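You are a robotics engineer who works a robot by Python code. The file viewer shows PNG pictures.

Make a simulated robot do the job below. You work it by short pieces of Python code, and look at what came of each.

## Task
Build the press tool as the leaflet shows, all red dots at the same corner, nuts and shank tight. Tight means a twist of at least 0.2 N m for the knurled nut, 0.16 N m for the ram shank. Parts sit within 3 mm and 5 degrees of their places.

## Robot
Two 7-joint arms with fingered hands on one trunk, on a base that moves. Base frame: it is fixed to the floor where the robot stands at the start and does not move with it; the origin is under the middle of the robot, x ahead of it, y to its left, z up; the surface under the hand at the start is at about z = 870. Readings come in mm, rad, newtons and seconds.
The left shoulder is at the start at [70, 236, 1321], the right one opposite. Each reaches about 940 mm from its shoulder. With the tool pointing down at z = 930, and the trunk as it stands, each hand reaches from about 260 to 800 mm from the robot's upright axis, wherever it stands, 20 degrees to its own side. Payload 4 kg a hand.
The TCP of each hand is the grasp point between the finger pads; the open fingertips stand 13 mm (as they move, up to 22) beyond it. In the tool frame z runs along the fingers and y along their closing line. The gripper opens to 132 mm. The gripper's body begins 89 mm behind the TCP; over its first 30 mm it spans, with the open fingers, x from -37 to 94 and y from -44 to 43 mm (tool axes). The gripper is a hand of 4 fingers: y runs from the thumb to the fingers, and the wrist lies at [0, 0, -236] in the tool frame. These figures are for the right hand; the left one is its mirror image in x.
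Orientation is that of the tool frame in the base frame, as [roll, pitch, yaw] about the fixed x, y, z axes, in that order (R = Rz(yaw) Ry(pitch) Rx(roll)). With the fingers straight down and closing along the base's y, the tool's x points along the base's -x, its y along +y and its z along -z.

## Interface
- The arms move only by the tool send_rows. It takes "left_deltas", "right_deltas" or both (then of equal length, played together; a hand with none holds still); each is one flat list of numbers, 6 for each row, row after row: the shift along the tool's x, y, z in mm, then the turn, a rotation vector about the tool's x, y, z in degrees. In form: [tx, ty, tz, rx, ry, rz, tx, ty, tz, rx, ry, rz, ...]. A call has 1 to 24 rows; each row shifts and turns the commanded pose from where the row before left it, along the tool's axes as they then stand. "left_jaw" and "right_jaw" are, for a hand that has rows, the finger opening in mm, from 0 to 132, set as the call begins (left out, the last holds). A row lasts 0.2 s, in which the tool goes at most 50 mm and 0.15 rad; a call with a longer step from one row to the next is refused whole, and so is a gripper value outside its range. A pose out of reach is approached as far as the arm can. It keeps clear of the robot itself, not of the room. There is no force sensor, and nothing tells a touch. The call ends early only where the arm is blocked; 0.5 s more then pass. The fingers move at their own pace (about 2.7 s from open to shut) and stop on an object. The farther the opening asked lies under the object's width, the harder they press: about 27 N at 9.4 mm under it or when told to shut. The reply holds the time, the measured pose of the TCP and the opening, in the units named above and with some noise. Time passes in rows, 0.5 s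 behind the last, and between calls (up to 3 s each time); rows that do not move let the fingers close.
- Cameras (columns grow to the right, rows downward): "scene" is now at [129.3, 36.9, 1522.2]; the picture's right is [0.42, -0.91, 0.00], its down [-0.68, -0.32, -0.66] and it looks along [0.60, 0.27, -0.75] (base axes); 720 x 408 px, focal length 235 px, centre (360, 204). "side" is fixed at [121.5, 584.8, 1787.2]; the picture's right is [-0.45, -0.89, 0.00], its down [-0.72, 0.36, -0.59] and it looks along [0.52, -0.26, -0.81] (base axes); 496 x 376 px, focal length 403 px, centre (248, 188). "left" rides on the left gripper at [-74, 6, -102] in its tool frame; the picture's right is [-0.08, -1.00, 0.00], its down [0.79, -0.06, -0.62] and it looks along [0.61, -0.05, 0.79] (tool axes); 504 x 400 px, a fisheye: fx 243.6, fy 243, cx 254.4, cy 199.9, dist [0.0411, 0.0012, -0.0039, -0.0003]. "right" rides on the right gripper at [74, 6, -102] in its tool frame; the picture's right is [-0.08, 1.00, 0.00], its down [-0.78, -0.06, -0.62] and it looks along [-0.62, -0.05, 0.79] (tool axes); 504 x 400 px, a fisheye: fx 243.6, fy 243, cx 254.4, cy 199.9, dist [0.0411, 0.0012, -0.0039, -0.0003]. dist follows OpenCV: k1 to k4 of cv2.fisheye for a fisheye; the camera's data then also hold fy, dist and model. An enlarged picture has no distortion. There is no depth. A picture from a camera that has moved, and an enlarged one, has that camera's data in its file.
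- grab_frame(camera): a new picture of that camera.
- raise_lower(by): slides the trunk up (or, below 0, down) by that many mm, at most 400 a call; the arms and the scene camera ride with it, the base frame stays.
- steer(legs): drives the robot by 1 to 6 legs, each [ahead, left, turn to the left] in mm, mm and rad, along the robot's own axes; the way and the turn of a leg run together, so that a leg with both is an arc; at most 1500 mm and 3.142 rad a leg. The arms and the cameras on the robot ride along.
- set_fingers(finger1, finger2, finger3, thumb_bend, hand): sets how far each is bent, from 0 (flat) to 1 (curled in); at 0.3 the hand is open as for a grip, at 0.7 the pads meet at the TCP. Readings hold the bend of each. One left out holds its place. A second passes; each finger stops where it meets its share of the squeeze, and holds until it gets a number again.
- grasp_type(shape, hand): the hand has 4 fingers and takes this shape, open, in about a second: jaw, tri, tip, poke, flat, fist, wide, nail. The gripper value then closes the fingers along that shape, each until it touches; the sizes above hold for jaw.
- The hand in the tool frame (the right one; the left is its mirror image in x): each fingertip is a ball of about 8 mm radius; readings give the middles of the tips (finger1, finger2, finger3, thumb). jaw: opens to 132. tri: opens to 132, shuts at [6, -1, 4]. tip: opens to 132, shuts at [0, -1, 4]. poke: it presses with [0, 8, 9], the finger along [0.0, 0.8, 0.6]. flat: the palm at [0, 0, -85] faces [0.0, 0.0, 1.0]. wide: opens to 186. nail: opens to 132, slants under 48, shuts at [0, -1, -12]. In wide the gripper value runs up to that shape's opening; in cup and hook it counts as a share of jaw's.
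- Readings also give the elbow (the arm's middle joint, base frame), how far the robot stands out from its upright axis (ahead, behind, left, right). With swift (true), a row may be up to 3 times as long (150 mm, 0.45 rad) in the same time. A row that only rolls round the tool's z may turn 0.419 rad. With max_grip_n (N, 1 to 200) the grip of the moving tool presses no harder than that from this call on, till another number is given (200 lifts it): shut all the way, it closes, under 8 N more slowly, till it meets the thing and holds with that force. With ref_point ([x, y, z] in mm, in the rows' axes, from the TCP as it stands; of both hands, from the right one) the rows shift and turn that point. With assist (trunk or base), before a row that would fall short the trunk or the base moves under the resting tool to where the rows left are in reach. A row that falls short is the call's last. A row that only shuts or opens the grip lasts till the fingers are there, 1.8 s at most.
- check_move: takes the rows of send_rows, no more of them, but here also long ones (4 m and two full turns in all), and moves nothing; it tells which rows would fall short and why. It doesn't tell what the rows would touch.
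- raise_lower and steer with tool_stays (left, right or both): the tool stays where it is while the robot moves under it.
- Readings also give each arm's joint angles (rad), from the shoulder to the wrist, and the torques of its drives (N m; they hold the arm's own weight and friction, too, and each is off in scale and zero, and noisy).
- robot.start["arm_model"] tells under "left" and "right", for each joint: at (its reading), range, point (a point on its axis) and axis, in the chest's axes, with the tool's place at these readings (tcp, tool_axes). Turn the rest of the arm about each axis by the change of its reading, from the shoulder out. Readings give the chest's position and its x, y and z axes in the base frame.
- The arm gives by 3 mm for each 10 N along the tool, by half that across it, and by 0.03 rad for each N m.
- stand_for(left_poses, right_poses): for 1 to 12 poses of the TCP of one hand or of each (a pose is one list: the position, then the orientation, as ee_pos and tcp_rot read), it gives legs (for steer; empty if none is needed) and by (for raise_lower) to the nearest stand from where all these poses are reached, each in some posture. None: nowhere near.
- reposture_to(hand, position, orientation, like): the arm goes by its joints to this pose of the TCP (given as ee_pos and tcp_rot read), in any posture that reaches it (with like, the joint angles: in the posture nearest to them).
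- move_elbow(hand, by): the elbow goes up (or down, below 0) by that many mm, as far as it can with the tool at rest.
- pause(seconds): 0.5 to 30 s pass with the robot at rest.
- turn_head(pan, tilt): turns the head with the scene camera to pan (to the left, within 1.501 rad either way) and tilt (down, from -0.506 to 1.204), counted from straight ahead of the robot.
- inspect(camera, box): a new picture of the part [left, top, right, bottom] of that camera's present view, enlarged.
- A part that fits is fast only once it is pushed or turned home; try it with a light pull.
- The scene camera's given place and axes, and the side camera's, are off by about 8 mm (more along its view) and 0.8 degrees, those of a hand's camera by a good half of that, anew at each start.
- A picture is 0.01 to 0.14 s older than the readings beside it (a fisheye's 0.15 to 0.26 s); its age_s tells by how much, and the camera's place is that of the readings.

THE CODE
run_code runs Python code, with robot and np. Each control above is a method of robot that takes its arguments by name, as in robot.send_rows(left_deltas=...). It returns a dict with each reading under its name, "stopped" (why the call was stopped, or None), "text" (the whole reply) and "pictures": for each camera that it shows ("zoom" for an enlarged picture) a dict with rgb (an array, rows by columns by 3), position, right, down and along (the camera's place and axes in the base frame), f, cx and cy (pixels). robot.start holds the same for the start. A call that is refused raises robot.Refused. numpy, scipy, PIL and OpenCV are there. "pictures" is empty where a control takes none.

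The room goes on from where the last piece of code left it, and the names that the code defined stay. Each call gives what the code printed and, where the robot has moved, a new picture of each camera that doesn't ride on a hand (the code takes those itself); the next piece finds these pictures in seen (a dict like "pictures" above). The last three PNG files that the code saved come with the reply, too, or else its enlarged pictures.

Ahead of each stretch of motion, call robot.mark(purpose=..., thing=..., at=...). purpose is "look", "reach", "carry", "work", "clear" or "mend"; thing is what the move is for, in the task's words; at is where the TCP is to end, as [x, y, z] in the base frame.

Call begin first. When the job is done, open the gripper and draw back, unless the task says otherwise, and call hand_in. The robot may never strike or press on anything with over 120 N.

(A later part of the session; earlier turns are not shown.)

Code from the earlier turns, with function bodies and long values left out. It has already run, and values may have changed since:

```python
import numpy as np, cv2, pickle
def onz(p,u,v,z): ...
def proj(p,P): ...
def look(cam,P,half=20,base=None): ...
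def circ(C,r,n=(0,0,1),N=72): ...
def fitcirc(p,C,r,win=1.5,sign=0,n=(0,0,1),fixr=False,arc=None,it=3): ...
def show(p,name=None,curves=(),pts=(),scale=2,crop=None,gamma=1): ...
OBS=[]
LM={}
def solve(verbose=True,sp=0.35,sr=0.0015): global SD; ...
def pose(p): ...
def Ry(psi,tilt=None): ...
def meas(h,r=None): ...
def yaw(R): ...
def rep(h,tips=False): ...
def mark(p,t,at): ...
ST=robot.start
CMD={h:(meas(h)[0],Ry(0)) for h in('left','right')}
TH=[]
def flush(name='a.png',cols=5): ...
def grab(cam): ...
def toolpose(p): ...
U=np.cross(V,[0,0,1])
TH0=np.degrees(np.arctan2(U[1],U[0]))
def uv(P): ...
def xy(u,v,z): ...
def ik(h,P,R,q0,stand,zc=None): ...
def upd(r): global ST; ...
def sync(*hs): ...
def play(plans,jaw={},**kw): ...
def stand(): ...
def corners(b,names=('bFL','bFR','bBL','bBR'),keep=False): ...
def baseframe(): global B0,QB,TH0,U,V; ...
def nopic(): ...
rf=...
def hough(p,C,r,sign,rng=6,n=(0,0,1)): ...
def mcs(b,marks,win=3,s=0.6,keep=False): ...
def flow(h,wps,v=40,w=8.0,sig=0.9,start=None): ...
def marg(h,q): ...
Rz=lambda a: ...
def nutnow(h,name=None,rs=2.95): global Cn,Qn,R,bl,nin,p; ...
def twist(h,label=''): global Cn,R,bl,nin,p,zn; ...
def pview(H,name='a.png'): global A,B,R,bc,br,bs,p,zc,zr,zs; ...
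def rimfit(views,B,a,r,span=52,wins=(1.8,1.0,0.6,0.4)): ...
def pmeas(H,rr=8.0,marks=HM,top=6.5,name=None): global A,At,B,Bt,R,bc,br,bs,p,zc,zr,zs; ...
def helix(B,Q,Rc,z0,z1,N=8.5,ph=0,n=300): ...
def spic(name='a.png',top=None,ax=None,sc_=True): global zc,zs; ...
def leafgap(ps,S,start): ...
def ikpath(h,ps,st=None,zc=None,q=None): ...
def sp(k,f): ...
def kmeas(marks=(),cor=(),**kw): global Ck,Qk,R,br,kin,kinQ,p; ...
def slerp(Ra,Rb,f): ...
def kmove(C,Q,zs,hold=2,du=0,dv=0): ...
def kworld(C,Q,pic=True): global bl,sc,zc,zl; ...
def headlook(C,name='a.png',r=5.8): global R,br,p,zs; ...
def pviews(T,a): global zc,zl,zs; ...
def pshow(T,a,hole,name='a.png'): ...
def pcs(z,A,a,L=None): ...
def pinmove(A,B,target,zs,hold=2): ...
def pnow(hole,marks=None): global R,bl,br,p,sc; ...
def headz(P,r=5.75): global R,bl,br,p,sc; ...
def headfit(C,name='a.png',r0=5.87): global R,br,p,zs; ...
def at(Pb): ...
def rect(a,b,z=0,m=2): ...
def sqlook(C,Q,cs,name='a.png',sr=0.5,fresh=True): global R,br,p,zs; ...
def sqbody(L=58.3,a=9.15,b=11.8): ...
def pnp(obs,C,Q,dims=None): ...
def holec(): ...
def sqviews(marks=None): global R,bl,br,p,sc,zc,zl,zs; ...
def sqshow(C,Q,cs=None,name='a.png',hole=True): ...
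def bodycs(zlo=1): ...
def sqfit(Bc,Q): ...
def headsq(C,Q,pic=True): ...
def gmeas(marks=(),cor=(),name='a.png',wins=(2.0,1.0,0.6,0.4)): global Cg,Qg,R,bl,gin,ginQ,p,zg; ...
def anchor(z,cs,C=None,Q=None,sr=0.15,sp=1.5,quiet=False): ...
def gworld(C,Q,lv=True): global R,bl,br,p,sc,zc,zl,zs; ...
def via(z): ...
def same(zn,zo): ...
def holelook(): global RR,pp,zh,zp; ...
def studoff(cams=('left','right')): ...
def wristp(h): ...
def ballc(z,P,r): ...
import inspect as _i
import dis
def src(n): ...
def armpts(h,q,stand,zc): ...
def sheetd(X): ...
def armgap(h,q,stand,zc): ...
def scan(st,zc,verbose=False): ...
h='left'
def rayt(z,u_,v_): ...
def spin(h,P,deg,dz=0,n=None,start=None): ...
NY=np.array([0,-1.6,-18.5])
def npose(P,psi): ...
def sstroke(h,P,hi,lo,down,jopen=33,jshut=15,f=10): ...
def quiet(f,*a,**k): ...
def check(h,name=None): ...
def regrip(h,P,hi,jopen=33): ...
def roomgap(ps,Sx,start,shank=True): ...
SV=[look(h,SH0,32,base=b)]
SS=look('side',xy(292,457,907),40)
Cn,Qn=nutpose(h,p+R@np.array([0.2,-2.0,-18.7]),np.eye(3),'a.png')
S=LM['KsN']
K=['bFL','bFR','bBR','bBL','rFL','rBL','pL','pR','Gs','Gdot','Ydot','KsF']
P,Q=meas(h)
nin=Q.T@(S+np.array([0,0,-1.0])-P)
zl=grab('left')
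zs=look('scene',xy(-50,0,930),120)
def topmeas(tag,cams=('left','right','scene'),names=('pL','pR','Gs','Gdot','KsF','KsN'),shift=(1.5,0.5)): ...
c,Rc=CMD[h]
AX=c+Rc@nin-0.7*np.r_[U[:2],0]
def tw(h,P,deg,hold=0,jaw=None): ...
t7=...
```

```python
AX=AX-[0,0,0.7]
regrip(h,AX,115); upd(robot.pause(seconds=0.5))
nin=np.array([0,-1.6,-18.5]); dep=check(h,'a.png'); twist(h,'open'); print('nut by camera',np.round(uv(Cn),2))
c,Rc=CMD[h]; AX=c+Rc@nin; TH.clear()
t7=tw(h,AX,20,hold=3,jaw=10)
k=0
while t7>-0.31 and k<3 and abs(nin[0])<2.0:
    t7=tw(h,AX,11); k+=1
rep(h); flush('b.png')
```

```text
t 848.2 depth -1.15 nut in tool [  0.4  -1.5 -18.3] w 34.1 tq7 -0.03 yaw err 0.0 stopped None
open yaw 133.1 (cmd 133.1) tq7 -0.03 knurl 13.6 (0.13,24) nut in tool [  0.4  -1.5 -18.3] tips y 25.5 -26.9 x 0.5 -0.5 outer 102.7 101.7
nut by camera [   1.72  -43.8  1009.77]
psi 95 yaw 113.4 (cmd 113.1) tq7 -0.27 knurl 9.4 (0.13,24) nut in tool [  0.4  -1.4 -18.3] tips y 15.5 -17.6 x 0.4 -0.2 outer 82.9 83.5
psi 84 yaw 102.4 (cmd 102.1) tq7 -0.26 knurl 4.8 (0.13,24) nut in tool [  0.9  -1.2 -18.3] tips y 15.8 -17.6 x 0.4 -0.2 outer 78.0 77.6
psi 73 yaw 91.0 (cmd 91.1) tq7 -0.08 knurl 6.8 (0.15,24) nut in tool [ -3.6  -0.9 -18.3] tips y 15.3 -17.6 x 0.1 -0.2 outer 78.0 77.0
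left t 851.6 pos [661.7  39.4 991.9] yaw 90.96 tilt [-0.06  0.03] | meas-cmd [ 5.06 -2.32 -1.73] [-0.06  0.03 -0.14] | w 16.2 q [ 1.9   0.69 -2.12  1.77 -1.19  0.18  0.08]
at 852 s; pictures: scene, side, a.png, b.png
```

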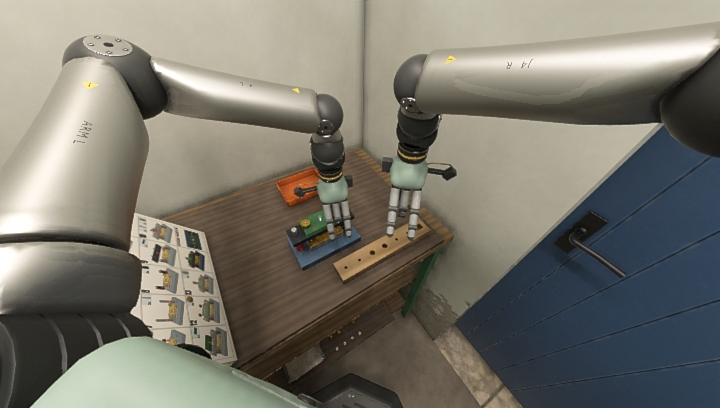

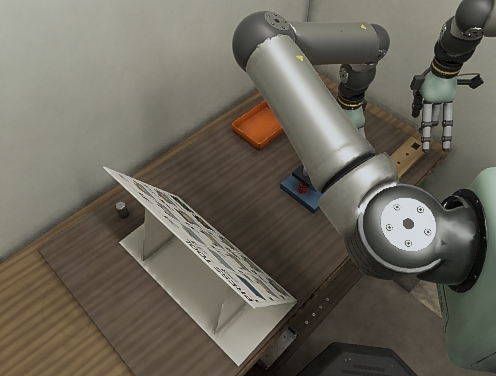

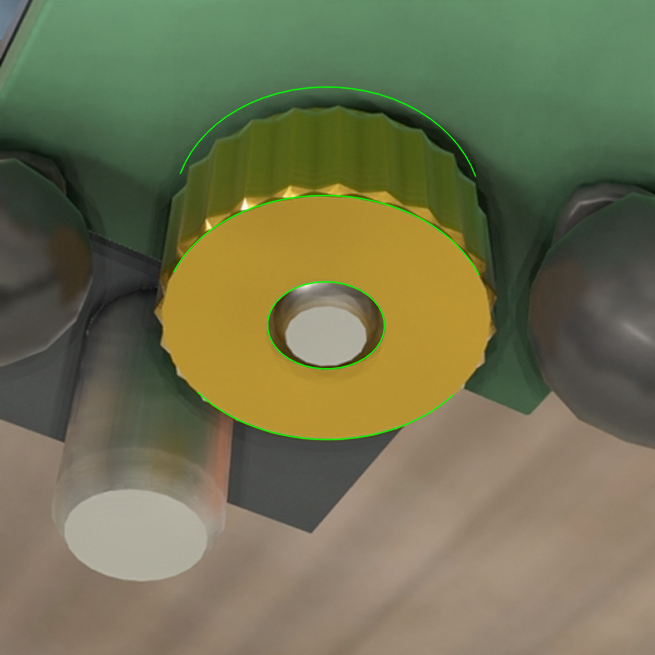

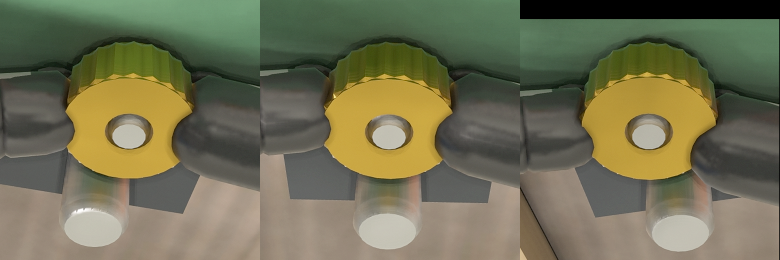

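```python
regrip(h,AX,108); upd(robot.pause(seconds=0.5))
nin=np.array([0,-1.6,-18.5]); dep=check(h,'a.png'); TH.clear(); twist(h,'open'); print('nut by camera',np.round(uv(Cn),2))
c,Rc=CMD[h]; AX=c+Rc@nin-Rc@np.array([1.2,0,0]); a=yaw(Rc)-TH0
play({h:[npose(AX,a)]*5},{h:0},max_grip_n=200); twist(h,'shut'); rep(h)
t7=tw(h,AX,17)
rep(h); flush('b.png')
```

```text
t 854.4 depth -1.15 nut in tool [ -0.6  -1.5 -18.4] w 33.2 tq7 -0.04 yaw err 0.1 stopped None
open yaw 126.1 (cmd 126.1) tq7 -0.04 knurl 8.2 (0.14,24) nut in tool [ -0.6  -1.5 -18.4] tips y 25.5 -26.5 x 0.0 -0.4 outer 103.0 101.6
nut by camera [   0.18  -41.74 1010.27]
shut yaw 126.1 (cmd 126.1) tq7 0.03 knurl 8.4 (0.12,24) nut in tool [  2.3  -2.6 -18.4] tips y 13.7 -20.0 x -0.4 0.0 outer 92.1 92.9
left t 856.3 pos [659.9  42.6 990. ] yaw 126.09 tilt [-0.05  0.36] | meas-cmd [ 4.05  0.4  -3.52] [-0.05  0.36 -0.01] | w 15.7 q [ 1.85  0.71 -2.05  1.77 -1.24  0.15  0.67]
psi 91 yaw 109.3 (cmd 109.1) tq7 -0.22 knurl 4.4 (0.13,24) nut in tool [  2.4  -2.4 -18.4] tips y 13.7 -20.0 x -0.4 0.0 outer 80.2 81.3
left t 857.0 pos [659.1  44.  991.4] yaw 109.12 tilt [ 0.21 -0.08] | meas-cmd [ 3.47  1.38 -2.12] [ 0.21 -0.08  0.03] | w 15.1 q [ 1.87  0.7  -2.07  1.77 -1.23  0.16  0.39]
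at 857 s; pictures: scene, side, a.png, b.png
```

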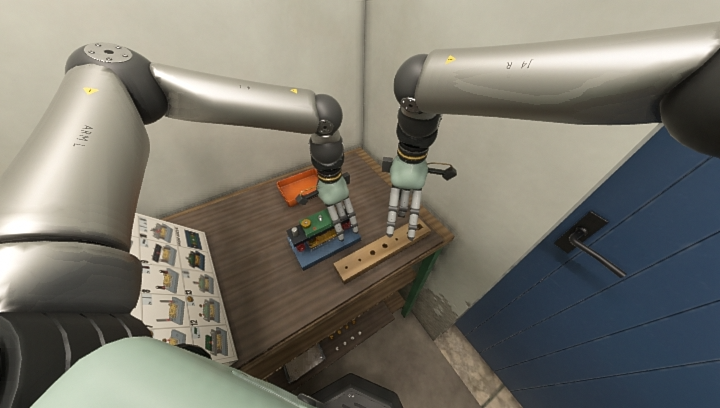

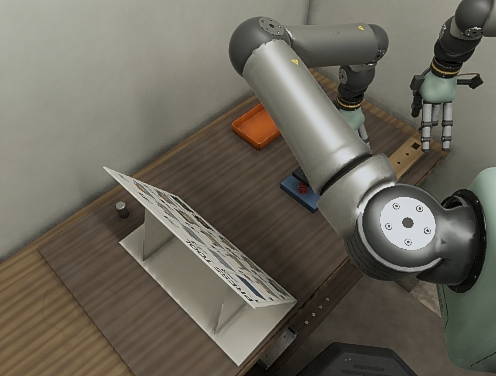

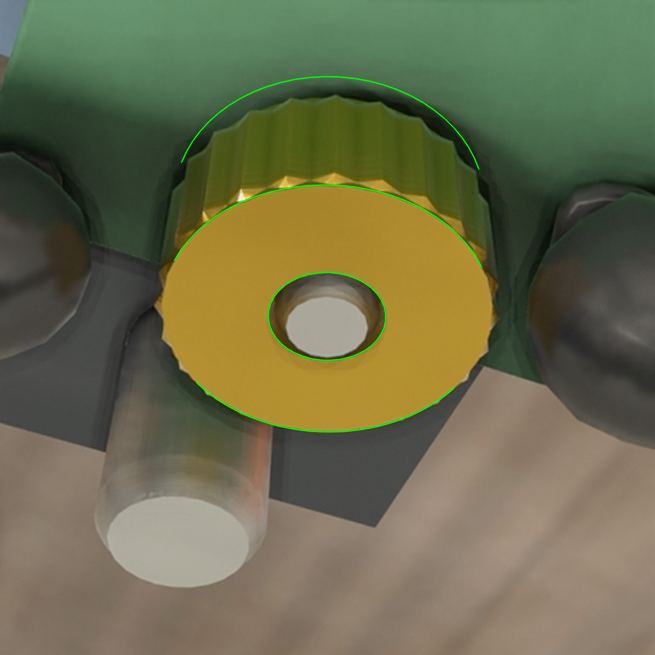

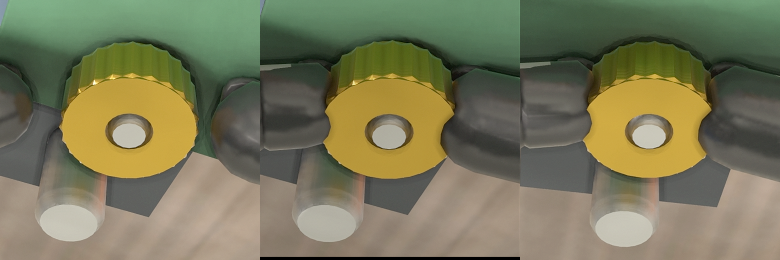

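```python
t7=tw(h,AX,15)
if abs(nin[0])<3.0 and t7>-0.34: t7=tw(h,AX,15)
rep(h); flush('b.png')
```

```text
psi 76 yaw 94.9 (cmd 94.1) tq7 -0.44 knurl 10.6 (0.13,24) nut in tool [  1.7  -2.2 -18.4] tips y 14.3 -20.0 x 0.2 0.0 outer 78.2 78.0
left t 857.7 pos [659.3  44.3 991.4] yaw 94.80 tilt [-0.    0.03] | meas-cmd [ 3.75  1.27 -2.12] [-0.    0.03  0.7 ] | w 15.0 q [ 1.9   0.7  -2.11  1.78 -1.2   0.18  0.14]
at 858 s; pictures: scene, side, b.png
```

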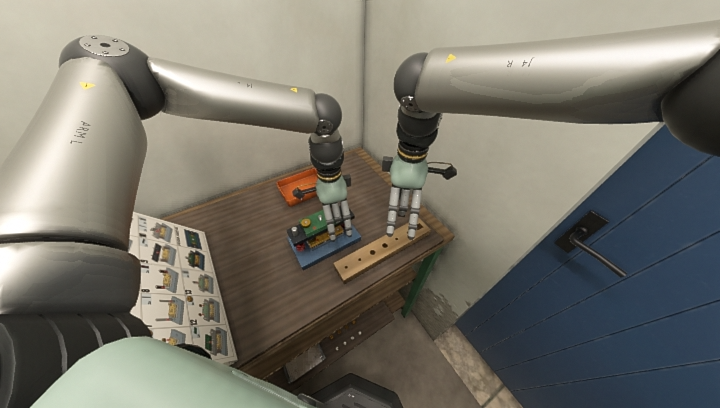

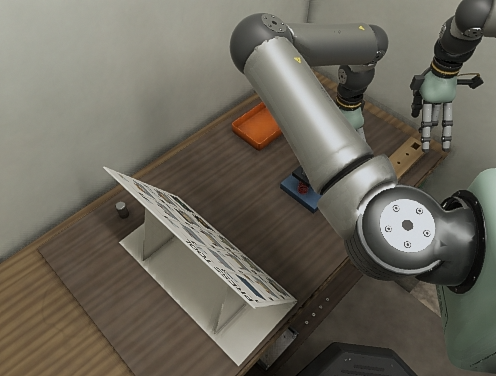

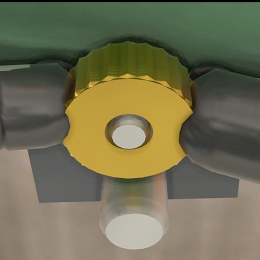

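```python
def fitshank(z,C,rf):
    C1=hough(z,C,rf,-1,rng=8); C1=C1[0] if isinstance(C1,tuple) else C1
    return fitcirc(z,C1,rf,win=1.2,sign=-1)
# triangulate the top face's middle from hand-picked centres, then refine
obs=[(SV[0],305/1.4,384/1.4),(SV[1],393/1.4,479/1.4),(SS,338/1.4,228/1.4)]
def ray(z,u_,v_):
    o=pose(z)[0]; X=onz(z,u_,v_,900.); return o,(X-o)/np.linalg.norm(X-o)
def tri2(rs):
    A=sum(np.eye(3)-np.outer(d_,d_) for o,d_ in rs); return np.linalg.solve(A,sum((np.eye(3)-np.outer(d_,d_))@o for o,d_ in rs))
X=tri2([ray(*o) for o in obs]); print(np.round(uv(X),1), np.round(uv(tri2([ray(*o) for o in obs[:2]])),1))
for it in range(3):
    rs=[]
    for z_ in SV:
        C2,r2,e_,inl=fitcirc(z_,X,9.5 if it==0 else rf,win=1.5 if it==0 else 0.6,sign=0); rs.append(ray(z_,*proj(z_,C2).ravel())); print(np.round(uv(C2),1),round(r2,2),round(e_,2),round(inl,2)); rf=r2
    X=tri2(rs); print('tri',np.round(uv(X),1))
ims=[]
for z_,nm in zip(SV+[SS],'abc'):
    show(z_,nm+'.png',scale=1.4,gamma=0.7,curves=[circ(X,rf),circ(X-[0,0,2],12),circ(np.r_[X[:2],884.8],12)])
```

```text
Traceback (most recent call last):
  File "code364", line 7, in ray
    o=pose(z)[0]; X=onz(z,u_,v_,900.); return o,(X-o)/np.linalg.norm(X-o)
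                    ~~~^^^^^^^^^^^^^^
  File "code364", line 7, in ray
    o=pose(z)[0]; X=onz(z,u_,v_,900.); return o,(X-o)/np.linalg.norm(X-o)
                    ~~~^^^^^^^^^^^^^^
  File "code364", line 7, in ray
    o=pose(z)[0]; X=onz(z,u_,v_,900.); return o,(X-o)/np.linalg.norm(X-o)
                    ~~~^^^^^^^^^^^^^^
RecursionError: maximum recursion depth exceeded
at 858 s; pictures: none, as the robot has not moved
```

```python
import types
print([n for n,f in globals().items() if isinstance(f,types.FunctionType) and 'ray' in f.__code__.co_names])
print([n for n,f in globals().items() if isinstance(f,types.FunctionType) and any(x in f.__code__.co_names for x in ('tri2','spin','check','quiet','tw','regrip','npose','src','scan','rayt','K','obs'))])
def short(f):
    return ' '.join(f"{i.opname.replace('LOAD_','L').replace('BINARY_','B').replace('STORE_FAST','S')}:{i.argrepr}" if i.argrepr else i.opname for i in dis.get_instructions(f) if i.opname not in('RESUME','PUSH_NULL','CACHE'))
print(short(onz)); print(short(proj)); print(short(pose))
for n in ['rayc','rayl','camray','dirc','isfish']:
    if n in globals(): print(n,short(globals()[n]))
import gc
old=[f for f in gc.get_objects() if isinstance(f,types.FunctionType) and f.__name__=='ray']; print(old)
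import linecache
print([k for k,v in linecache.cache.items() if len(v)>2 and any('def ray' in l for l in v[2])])
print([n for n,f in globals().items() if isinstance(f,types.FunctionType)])
nopic()
```

```text
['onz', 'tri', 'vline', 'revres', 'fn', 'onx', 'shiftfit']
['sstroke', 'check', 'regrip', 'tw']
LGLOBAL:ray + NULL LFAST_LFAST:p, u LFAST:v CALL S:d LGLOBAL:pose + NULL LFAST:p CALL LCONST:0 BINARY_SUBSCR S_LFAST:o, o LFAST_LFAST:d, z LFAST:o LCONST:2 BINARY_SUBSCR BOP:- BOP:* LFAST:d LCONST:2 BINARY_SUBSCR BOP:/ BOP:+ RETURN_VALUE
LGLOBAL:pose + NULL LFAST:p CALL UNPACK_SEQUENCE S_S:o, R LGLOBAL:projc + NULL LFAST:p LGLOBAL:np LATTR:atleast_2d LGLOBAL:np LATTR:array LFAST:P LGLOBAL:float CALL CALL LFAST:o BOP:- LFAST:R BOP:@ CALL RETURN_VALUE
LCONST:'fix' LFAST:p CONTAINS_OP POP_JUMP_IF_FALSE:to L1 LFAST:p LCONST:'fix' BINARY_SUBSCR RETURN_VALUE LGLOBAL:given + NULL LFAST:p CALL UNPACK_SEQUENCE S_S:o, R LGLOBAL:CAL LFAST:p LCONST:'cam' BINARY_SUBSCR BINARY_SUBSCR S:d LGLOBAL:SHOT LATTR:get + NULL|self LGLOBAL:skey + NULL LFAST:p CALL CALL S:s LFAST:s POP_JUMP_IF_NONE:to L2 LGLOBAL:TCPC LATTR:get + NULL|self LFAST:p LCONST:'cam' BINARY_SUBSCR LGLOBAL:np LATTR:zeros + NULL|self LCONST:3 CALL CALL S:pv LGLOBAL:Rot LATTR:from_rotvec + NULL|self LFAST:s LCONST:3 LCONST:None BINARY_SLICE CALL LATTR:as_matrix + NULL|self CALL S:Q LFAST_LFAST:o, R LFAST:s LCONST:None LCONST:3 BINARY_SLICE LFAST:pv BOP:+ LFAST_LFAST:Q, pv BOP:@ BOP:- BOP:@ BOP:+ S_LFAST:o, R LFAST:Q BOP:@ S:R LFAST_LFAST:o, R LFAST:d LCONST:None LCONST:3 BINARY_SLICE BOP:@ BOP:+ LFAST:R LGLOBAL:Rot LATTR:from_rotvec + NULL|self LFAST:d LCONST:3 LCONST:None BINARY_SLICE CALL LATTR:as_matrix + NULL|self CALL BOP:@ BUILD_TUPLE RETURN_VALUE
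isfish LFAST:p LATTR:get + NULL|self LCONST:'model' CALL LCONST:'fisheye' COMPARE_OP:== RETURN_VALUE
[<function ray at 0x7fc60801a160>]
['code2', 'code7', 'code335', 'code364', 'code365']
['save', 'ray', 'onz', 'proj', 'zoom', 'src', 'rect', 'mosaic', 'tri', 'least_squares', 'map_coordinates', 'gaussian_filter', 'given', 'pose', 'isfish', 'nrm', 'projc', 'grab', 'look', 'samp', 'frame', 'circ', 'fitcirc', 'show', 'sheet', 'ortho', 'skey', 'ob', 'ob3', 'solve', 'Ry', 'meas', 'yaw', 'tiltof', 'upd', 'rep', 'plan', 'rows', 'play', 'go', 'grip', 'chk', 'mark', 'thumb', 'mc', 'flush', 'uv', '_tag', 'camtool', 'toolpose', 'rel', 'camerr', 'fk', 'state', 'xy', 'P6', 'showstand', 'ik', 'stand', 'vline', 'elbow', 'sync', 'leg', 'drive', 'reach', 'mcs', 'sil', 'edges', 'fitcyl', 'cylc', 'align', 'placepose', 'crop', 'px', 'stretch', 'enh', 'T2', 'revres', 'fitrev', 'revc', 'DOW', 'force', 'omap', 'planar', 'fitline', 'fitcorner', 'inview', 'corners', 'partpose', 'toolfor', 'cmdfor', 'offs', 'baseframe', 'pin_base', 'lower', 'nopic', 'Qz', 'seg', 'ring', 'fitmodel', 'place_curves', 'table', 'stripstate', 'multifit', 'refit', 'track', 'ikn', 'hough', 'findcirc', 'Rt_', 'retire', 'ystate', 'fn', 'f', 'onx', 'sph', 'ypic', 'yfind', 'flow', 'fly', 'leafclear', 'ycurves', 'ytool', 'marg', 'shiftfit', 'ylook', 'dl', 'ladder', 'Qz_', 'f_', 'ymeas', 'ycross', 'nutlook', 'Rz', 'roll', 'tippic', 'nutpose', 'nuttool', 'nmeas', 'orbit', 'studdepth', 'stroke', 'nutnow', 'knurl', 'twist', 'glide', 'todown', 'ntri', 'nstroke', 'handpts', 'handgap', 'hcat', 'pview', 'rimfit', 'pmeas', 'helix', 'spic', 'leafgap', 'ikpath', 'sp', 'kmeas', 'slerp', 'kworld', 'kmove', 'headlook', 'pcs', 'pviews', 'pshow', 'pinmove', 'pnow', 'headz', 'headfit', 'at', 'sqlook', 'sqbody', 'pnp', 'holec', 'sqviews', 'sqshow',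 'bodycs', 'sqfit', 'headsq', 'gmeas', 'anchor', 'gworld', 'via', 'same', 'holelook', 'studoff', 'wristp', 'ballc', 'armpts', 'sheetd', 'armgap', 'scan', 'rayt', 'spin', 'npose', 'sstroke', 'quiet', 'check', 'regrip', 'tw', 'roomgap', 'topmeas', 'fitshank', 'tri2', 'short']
at 858 s; pictures: n.png
```

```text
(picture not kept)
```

```python
L=linecache.cache['code7'][2]; i=[k for k,l in enumerate(L) if l.startswith('def ray')][0]; j=i+1
while L[j].startswith(' '): j+=1
print(''.join(L[i:j])); exec(''.join(L[i:j]),globals())
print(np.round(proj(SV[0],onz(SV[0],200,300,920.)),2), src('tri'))
pk=[(SV[0],305/1.4,384/1.4),(SV[1],393/1.4,479/1.4),(SS,338/1.4,228/1.4)]
def ln(z,u_,v_):
    d_=ray(z,u_,v_); return pose(z)[0],d_/np.linalg.norm(d_)
X=tri2([ln(*o) for o in pk]); print(np.round(uv(X),1), np.round(uv(tri2([ln(*o) for o in pk[:2]])),1))
rf=9.5
for it in range(3):
    rs_=[]
    for z_ in SV:
        C2,r2,e_,inl=fitcirc(z_,X,rf,win=1.5 if it==0 else 0.6,sign=0); rs_.append(ln(z_,*proj(z_,C2).ravel())); print(np.round(uv(C2),1),round(r2,2),round(e_,2),round(inl,2))
    rf=r2; X=tri2(rs_); print('tri',np.round(uv(X),1))
for z_,nm in zip(SV+[SS],'abc'):
    show(z_,nm+'.png',scale=1.4,gamma=0.7,curves=[circ(X,rf),circ(X-[0,0,2],12),circ(np.r_[X[:2],884.8],12)])
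```

```text
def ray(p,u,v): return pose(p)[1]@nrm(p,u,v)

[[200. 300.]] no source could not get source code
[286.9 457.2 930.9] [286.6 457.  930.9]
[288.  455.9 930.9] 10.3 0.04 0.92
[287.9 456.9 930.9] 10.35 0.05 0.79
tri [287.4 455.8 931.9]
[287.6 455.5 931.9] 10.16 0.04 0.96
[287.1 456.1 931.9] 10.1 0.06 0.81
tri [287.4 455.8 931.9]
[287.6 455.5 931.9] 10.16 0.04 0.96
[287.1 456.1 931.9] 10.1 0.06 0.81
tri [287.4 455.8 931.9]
at 858 s; pictures: a.png, b.png, c.png
```

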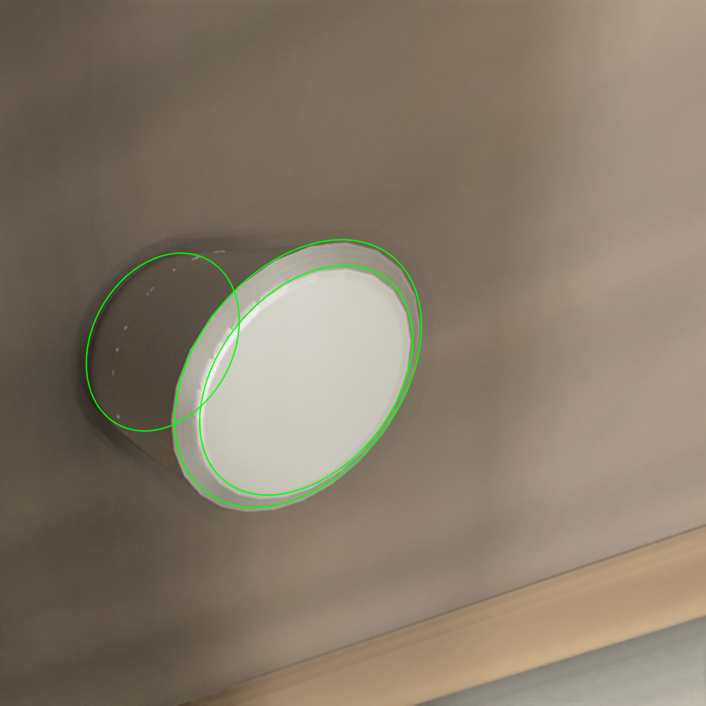

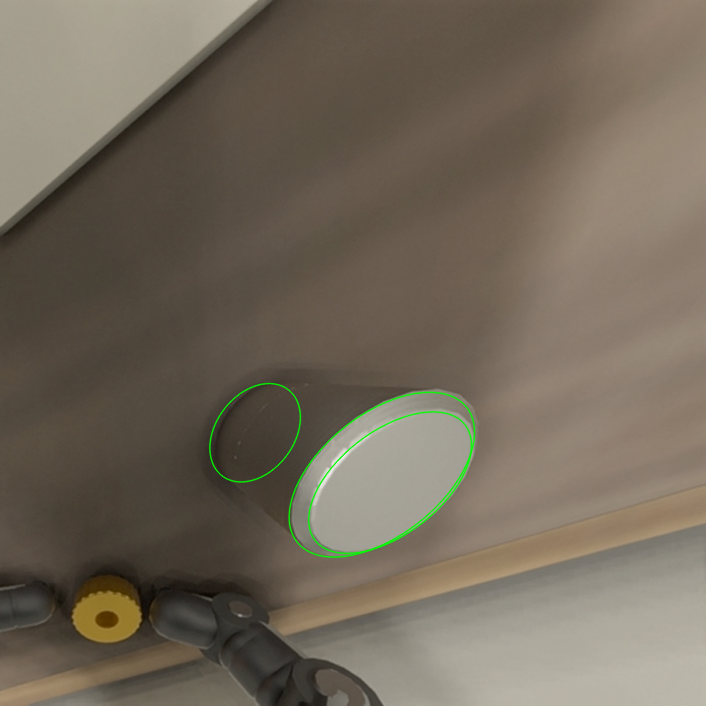

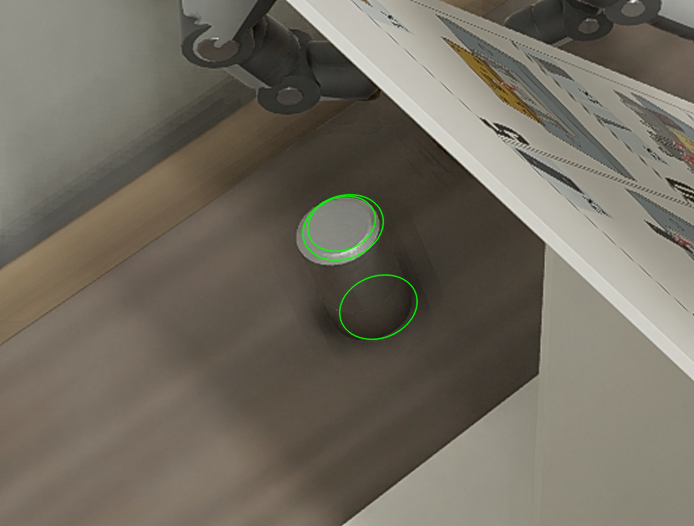

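```python
print('foot plate edge',np.round(uv(onz(SV[1],1/1.4,234/1.4,886.5)),1),np.round(uv(onz(SV[1],271/1.4,1/1.4,886.5)),1),'bench back edge',np.round(uv(onz(SV[1],700/1.4,527/1.4,882)),1),np.round(uv(onz(SV[1],5/1.4,700/1.4,882)),1))
SH=np.mean([onz(z_,*proj(z_,X).ravel(),930.2) for z_ in SV],0); print(np.round(uv(SH),1))
c,Rc=CMD[h]
mark('clear','knurled nut',c+[0,0,48])
play({h:[(c,Rc)]*3+[(c+[0,0,z_],Rc) for z_ in (8,26,42,48)]},{h:40}); rep(h,True)
mark('reach','ram shank',SH-[0,0,12])
r=robot.grasp_type(shape='jaw',hand='left'); upd(r); rep(h,True)
p,R=toolpose(grab(h)); nin=R.T@(S-np.array([0,0,1.3])-p); twist(h,'free'); nutnow(h,'a.png')
sync(h)
Sj=np.array([[x_,y_,z_,r_] for x_ in(-23,0,23) for y_,z_,r_ in[(29,5,9),(42,-15,11),(56,-42,12),(46,-68,12),(36,-92,12)]]+[[0,-y_,z_,r_] for y_,z_,r_ in[(31,4,10),(45,-15,12),(60,-42,13),(46,-70,13)]]+[[0,0,z_,44] for z_ in(-110,-150,-190,-236,-270)]+[[-76,5,-105,24],[-50,5,-125,16],[42,0,-115,22]],float)
su,sv,_=uv(SH)
wps=[(xy(130,105,1025),Ry(TH0+80)),(xy(298,262,972),Ry(TH0+86)),(xy(315,345,956),Ry(TH0+88)),(xy(308,418,951),Ry(TH0+90)),(xy(su+1,sv,948),Ry(TH0+90))]
ps=flow(h,wps,v=42,w=8); G=roomgap(ps+[(SH-[0,0,12],Ry(TH0+90))],Sj,CMD[h],shank=False); print(len(ps)); print(np.round(G.T).astype(int).clip(-99,99))
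qq=np.array(ST[h+'_joint angles']); o_=[]
for P,Q in ps+[(SH-[0,0,12],Ry(TH0+90))]: qq,e=ik(h,P,Q,qq,stand(),ST['chest position'][2]); o_.append((int(e),round(float(marg(h,qq).min()),2),int(armgap(h,qq,stand(),ST['chest position'][2])[:2].min())))
print(o_)
show(look('scene',xy(0,0,960),110),'b.png',scale=1.6)
```

```text
foot plate edge [229.6 414.  886.5] [228.6 464.1 886.5] bench back edge [381.5 595.8 882. ] [371.1 305.2 882. ]
[288.3 456.8 930.2]
left t 860.6 pos [ 660.7   44.8 1039.7] yaw 94.23 tilt [ 0.12 -0.03] | meas-cmd [ 5.15  1.77 -1.82] [ 0.12 -0.03  0.13] | w 40.1 q [ 1.98  0.71 -2.07  1.8  -1.28  0.25  0.13]
  tips [[-22.5, 102.3, -12.4], [0.6, 27.6, -10.4], [23.7, 101.6, -12.1], [-0.2, -30.6, -12.7]] bend [0.01, 0.62, 0.02, 0.43]
left t 861.5 pos [ 660.2   44.  1038.4] yaw 94.23 tilt [0.11 0.1 ] | meas-cmd [ 4.65  0.97 -3.12] [0.11 0.1  0.13] | w 130.3 q [ 1.98  0.71 -2.07  1.8  -1.28  0.25  0.13]
  tips [[-22.5, 75.5, 4.8], [-0.1, 71.4, 5.4], [23.0, 74.9, 5.0], [0.4, -72.3, 4.7]] bend [0.29, 0.32, 0.29, 0.32]
free yaw 94.3 (cmd 94.1) tq7 -0.03 knurl 14.0 (0.20,24) nut in tool [ 0.9 -1.  28.3] tips y 71.4 -72.3 x -0.1 0.4 outer 75.5 74.9
nut uv [   0.1   -44.24 1008.93] in tool [ 1.68 -1.02 29.46] axis in tool [-0.23  0.29] axis uv [-0.11  0.09]
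stud under top -1.05 side -0.0 score 10.7
   w 130.3 j7 0.131 tq7 -0.03 tips [-0.1, 71.4, 5.4] [0.4, -72.3, 4.7]
19
[[99 99 99 99 99 99 99 99 99 99 97 74 51 28 12  7  5 14 14 13]
 [99 99 99 99 99 99 99 99 99 92 64 38 21 13 11 12 18 26 31 33]
 [99 99 99 99 99 99 99 99 99 99 99 99 99 99 99 99 99 99 99 99]
 [99 99 99 99 99 99 99 99 99 99 99 99 99 99 99 99 99 99 99 99]
 [99 99 99 99 99 99 99 99 99 99 99 83 76 74 71 66 59 54 53 28]
 [12 11  8  6  8 28 47 70 97 99 99 99 99 99 99 99 99 99 99 99]]
[(0, 0.18, 190), (0, 0.18, 189), (0, 0.17, 187), (0, 0.16, 184), (0, 0.15, 180), (0, 0.13, 176), (0, 0.13, 171), (0, 0.13, 168), (0, 0.15, 165), (0, 0.17, 164), (0, 0.2, 163), (0, 0.17, 162), (0, 0.14, 158), (0, 0.11, 151), (0, 0.08, 130), (0, 0.06, 105), (0, 0.06, 86), (0, 0.06, 78), (0, 0.06, 76), (0, 0.04, 50)]
at 862 s; pictures: scene, side, a.png, b.png
```

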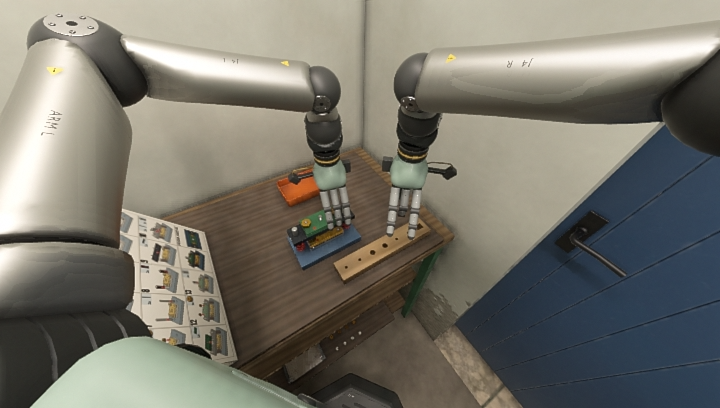

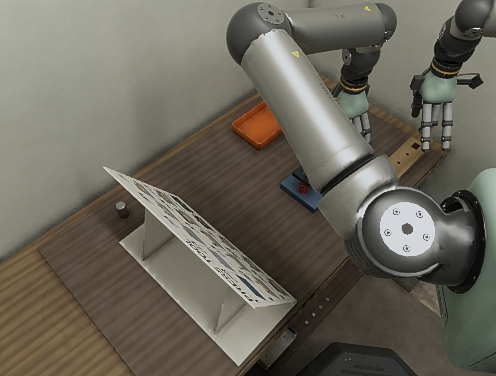

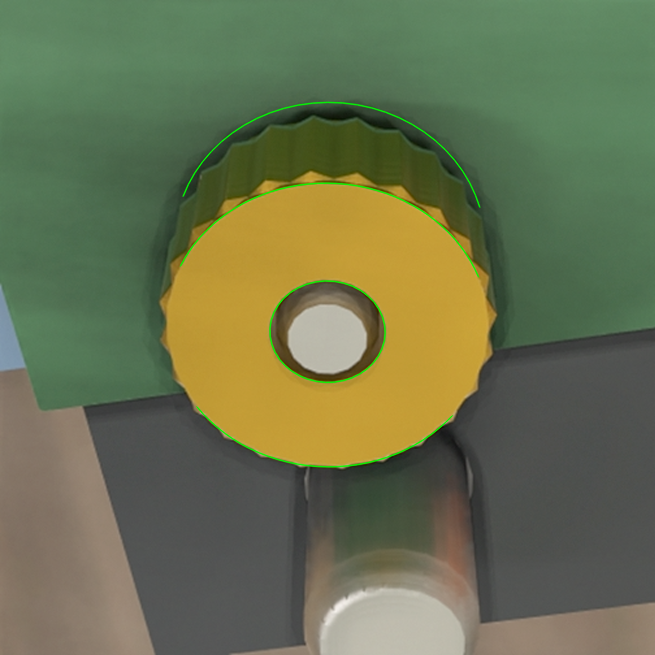

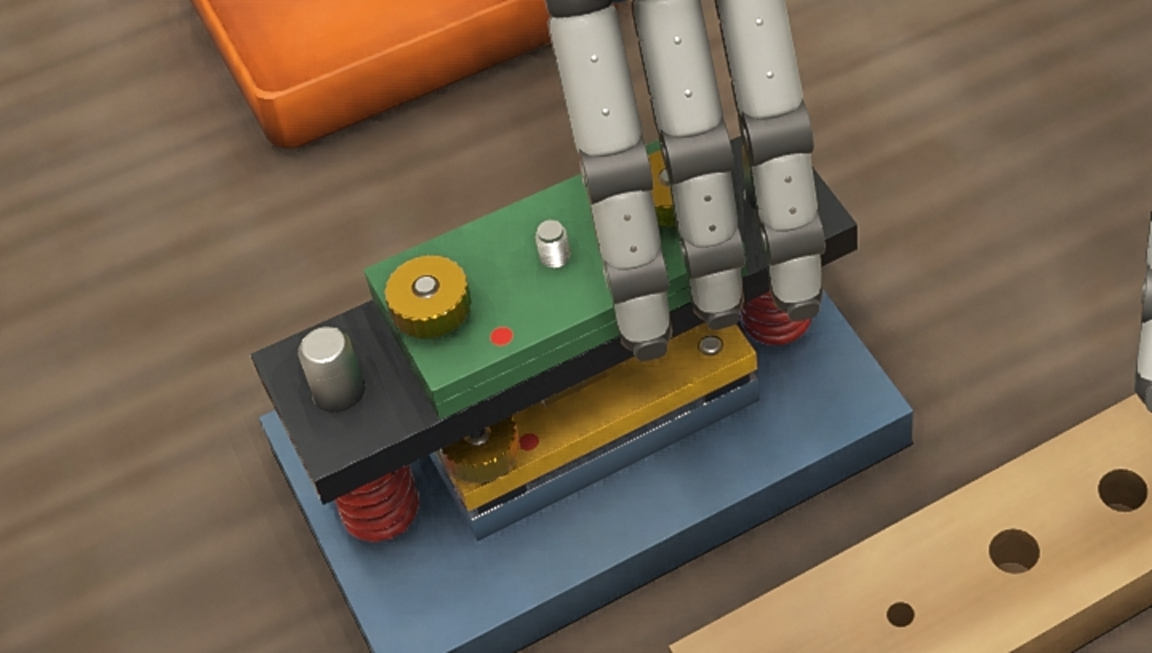

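```python
br=grab('right'); pr_,Rr_=toolpose(br); o=pose(br)[0]
for nm,(a,b_) in {'thumb PIP':(190,520),'thumb DIP':(338,404),'finger PIP':(848,492),'finger DIP':(730,375),'thumb out':(147,545)}.items():
    d_=Rr_.T@ray(br,a/2,b_/2); oo=Rr_.T@(o-pr_); print(nm,np.round(oo+d_*(10-oo[0])/d_[0],1))
# wall: the upright corner line between the two walls, seen by scene and right cameras
sc=grab('scene'); sd=grab('side')
def hl(z,u_,v_):
    o=uv(pose(z)[0]); d_=QB.T@ray(z,u_,v_); return o[:2],d_[:2]/np.linalg.norm(d_[:2])
show(sc,'a.png',scale=2,curves=[np.array([xy(395,-395,z_) for z_ in range(880,1500,20)]),np.array([xy(395,v_,882) for v_ in range(-395,600,20)])])
show(br,'b.png',scale=2,curves=[np.array([xy(395,-395,z_) for z_ in range(880,1200,20)]),np.array([xy(395,v_,882) for v_ in range(-395,600,20)])])
show(sd,'c.png',scale=2,curves=[np.array([xy(395,-395,z_) for z_ in range(880,1500,20)]),np.array([xy(395,v_,882) for v_ in range(-395,700,20)])])
```

```text
thumb PIP [ 10.  -55.4 -46.5]
thumb DIP [ 10.  -35.7 -17.8]
finger PIP [ 10.   48.8 -47.3]
finger DIP [ 10.   39.4 -16.1]
thumb out [ 10.  -62.  -52.3]
at 862 s; pictures: a.png, b.png, c.png
```

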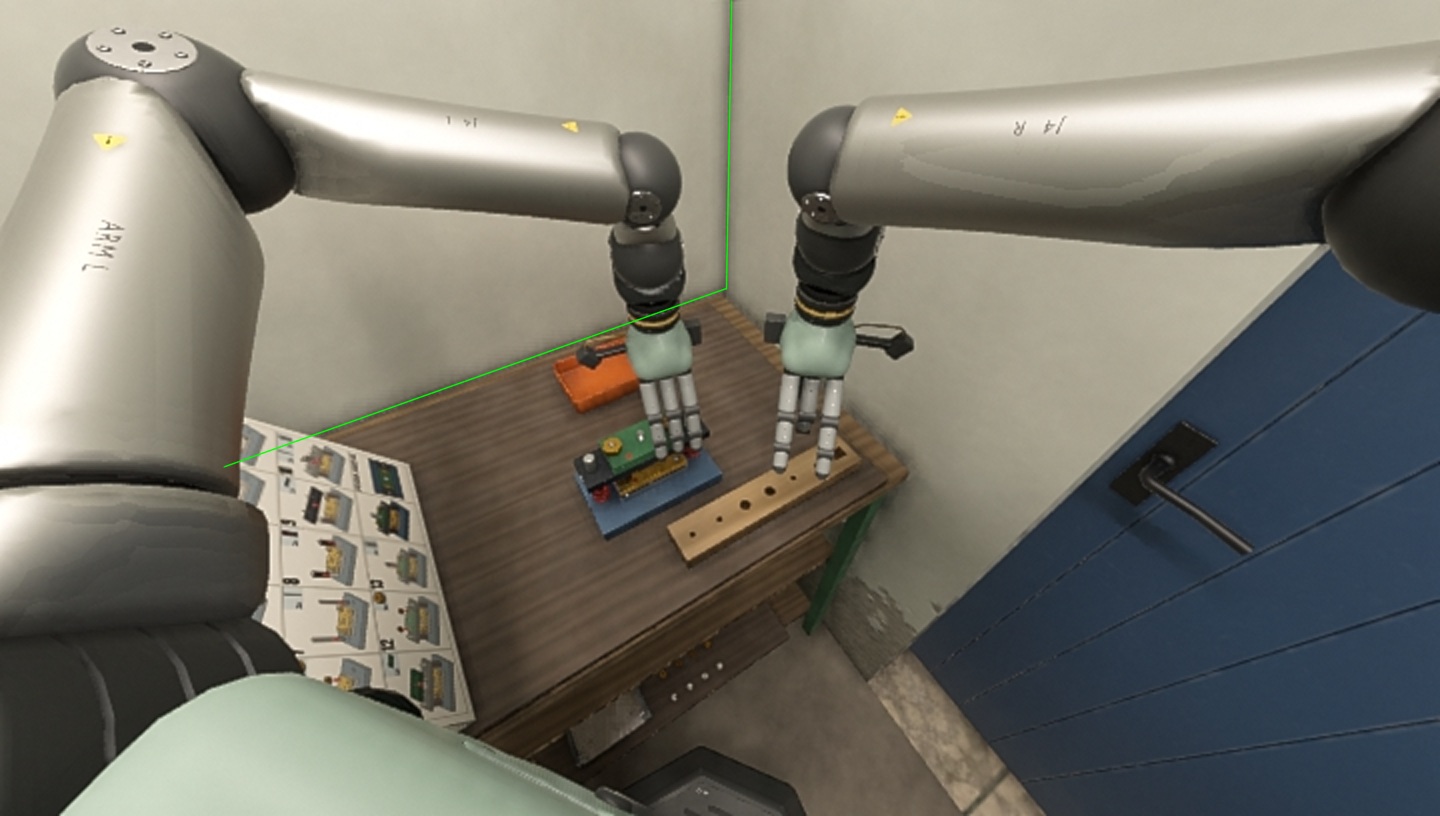

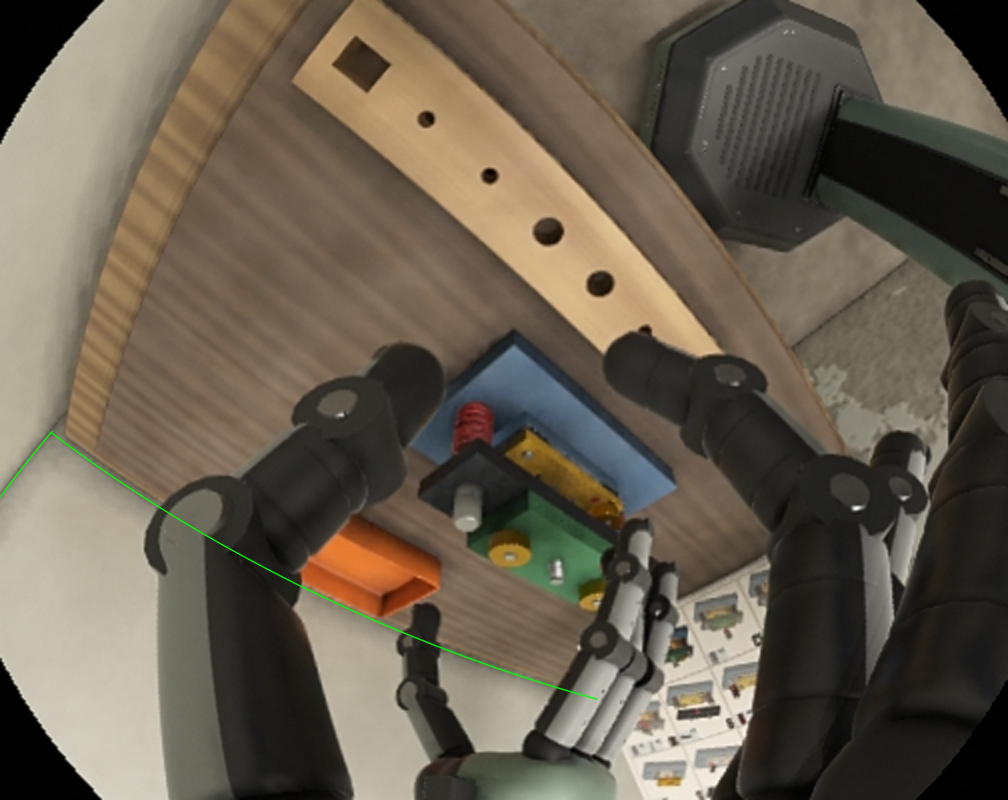

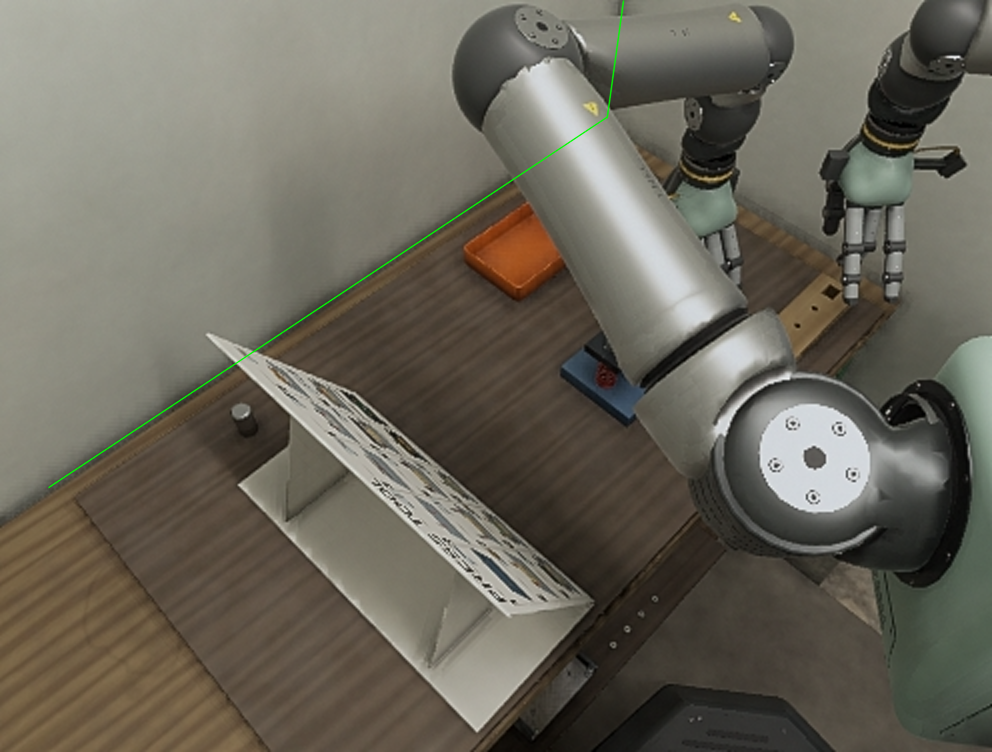

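```python
Sj=np.array([[x_,y_,z_,r_] for x_ in(-23,0,23) for y_,z_,r_ in[(27,5,9),(40,-16,10),(50,-47,11),(42,-70,11),(35,-92,11)]]+[[0,-y_,z_,r_] for y_,z_,r_ in[(28,4,10),(37,-18,11),(56,-46,11),(44,-70,12)]]+[[0,0,z_,44] for z_ in(-110,-150,-190,-236,-270)]+[[-76,5,-105,24],[-50,5,-125,16],[42,0,-115,22]],float)
wps=[(xy(110,90,1032),Ry(TH0+80)),(xy(296,255,975),Ry(TH0+86)),(xy(312,340,957),Ry(TH0+89)),(xy(310,435,951),Ry(TH0+90)),(xy(su+0.5,sv,948),Ry(TH0+90),22)]
ps=flow(h,wps,v=42,w=8); G=roomgap(ps+[(SH-[0,0,12],Ry(TH0+90))],Sj,CMD[h],shank=False); print(len(ps)); print(np.round(G.T).astype(int).clip(-99,99)[[0,1,5]])
assert G[:,0].min()>=9 and G[:,1].min()>=10
play({h:ps+ps[-1:]},{h:38},max_grip_n=200)
upd(robot.pause(seconds=0.5)); rep(h,True)
b=grab(h); p,R=toolpose(b); zs_=look(h,SH,26,base=b)
C1=hough(zs_,SH,10.45,0,rng=6); C1=C1[0] if isinstance(C1,tuple) else C1
C2,r2,e_,inl=fitcirc(zs_,C1,10.45,win=0.8); print(np.round(uv(C2),2),r2,e_,inl,'in tool',np.round(R.T@(C2-p),2))
show(zs_,'a.png',scale=1.4,gamma=0.7,curves=[circ(C2,r2),circ(C2-[0,0,2],12.5),circ(np.r_[C2[:2],884.8],12.5)])
show(look('side',xy(270,440,1060),170),'b.png',scale=1.6)
```

```text
19
[[99 99 99 99 99 99 99 99 99 99 90 66 41 21 18 15 18 15 13 13]
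 [99 99 99 99 99 99 99 99 99 85 56 34 23 18 17 19 25 33 38 39]
 [12 11 10  9 13 35 55 83 99 99 99 99 99 99 99 99 99 99 99 99]]
left t 866.2 pos [780.6 609.3 948.1] yaw 108.09 tilt [-0.36 -0.02] | meas-cmd [0.61 0.89 0.1 ] [-0.36 -0.02 -0.  ] | w 37.9 q [ 1.91  1.49 -2.23  0.9  -1.33  0.23 -1.25]
  tips [[-23.4, 27.0, 4.6], [-0.4, 27.4, 4.7], [23.3, 26.9, 4.5], [0.0, -27.7, 2.6]] bend [0.59, 0.59, 0.58, 0.59]
[288.38 457.73 930.2 ] 10.472605462951451 0.043938152558719926 0.8777777777777778 in tool [-0.35  1.2  17.9 ]
at 866 s; pictures: scene, side, a.png, b.png
```

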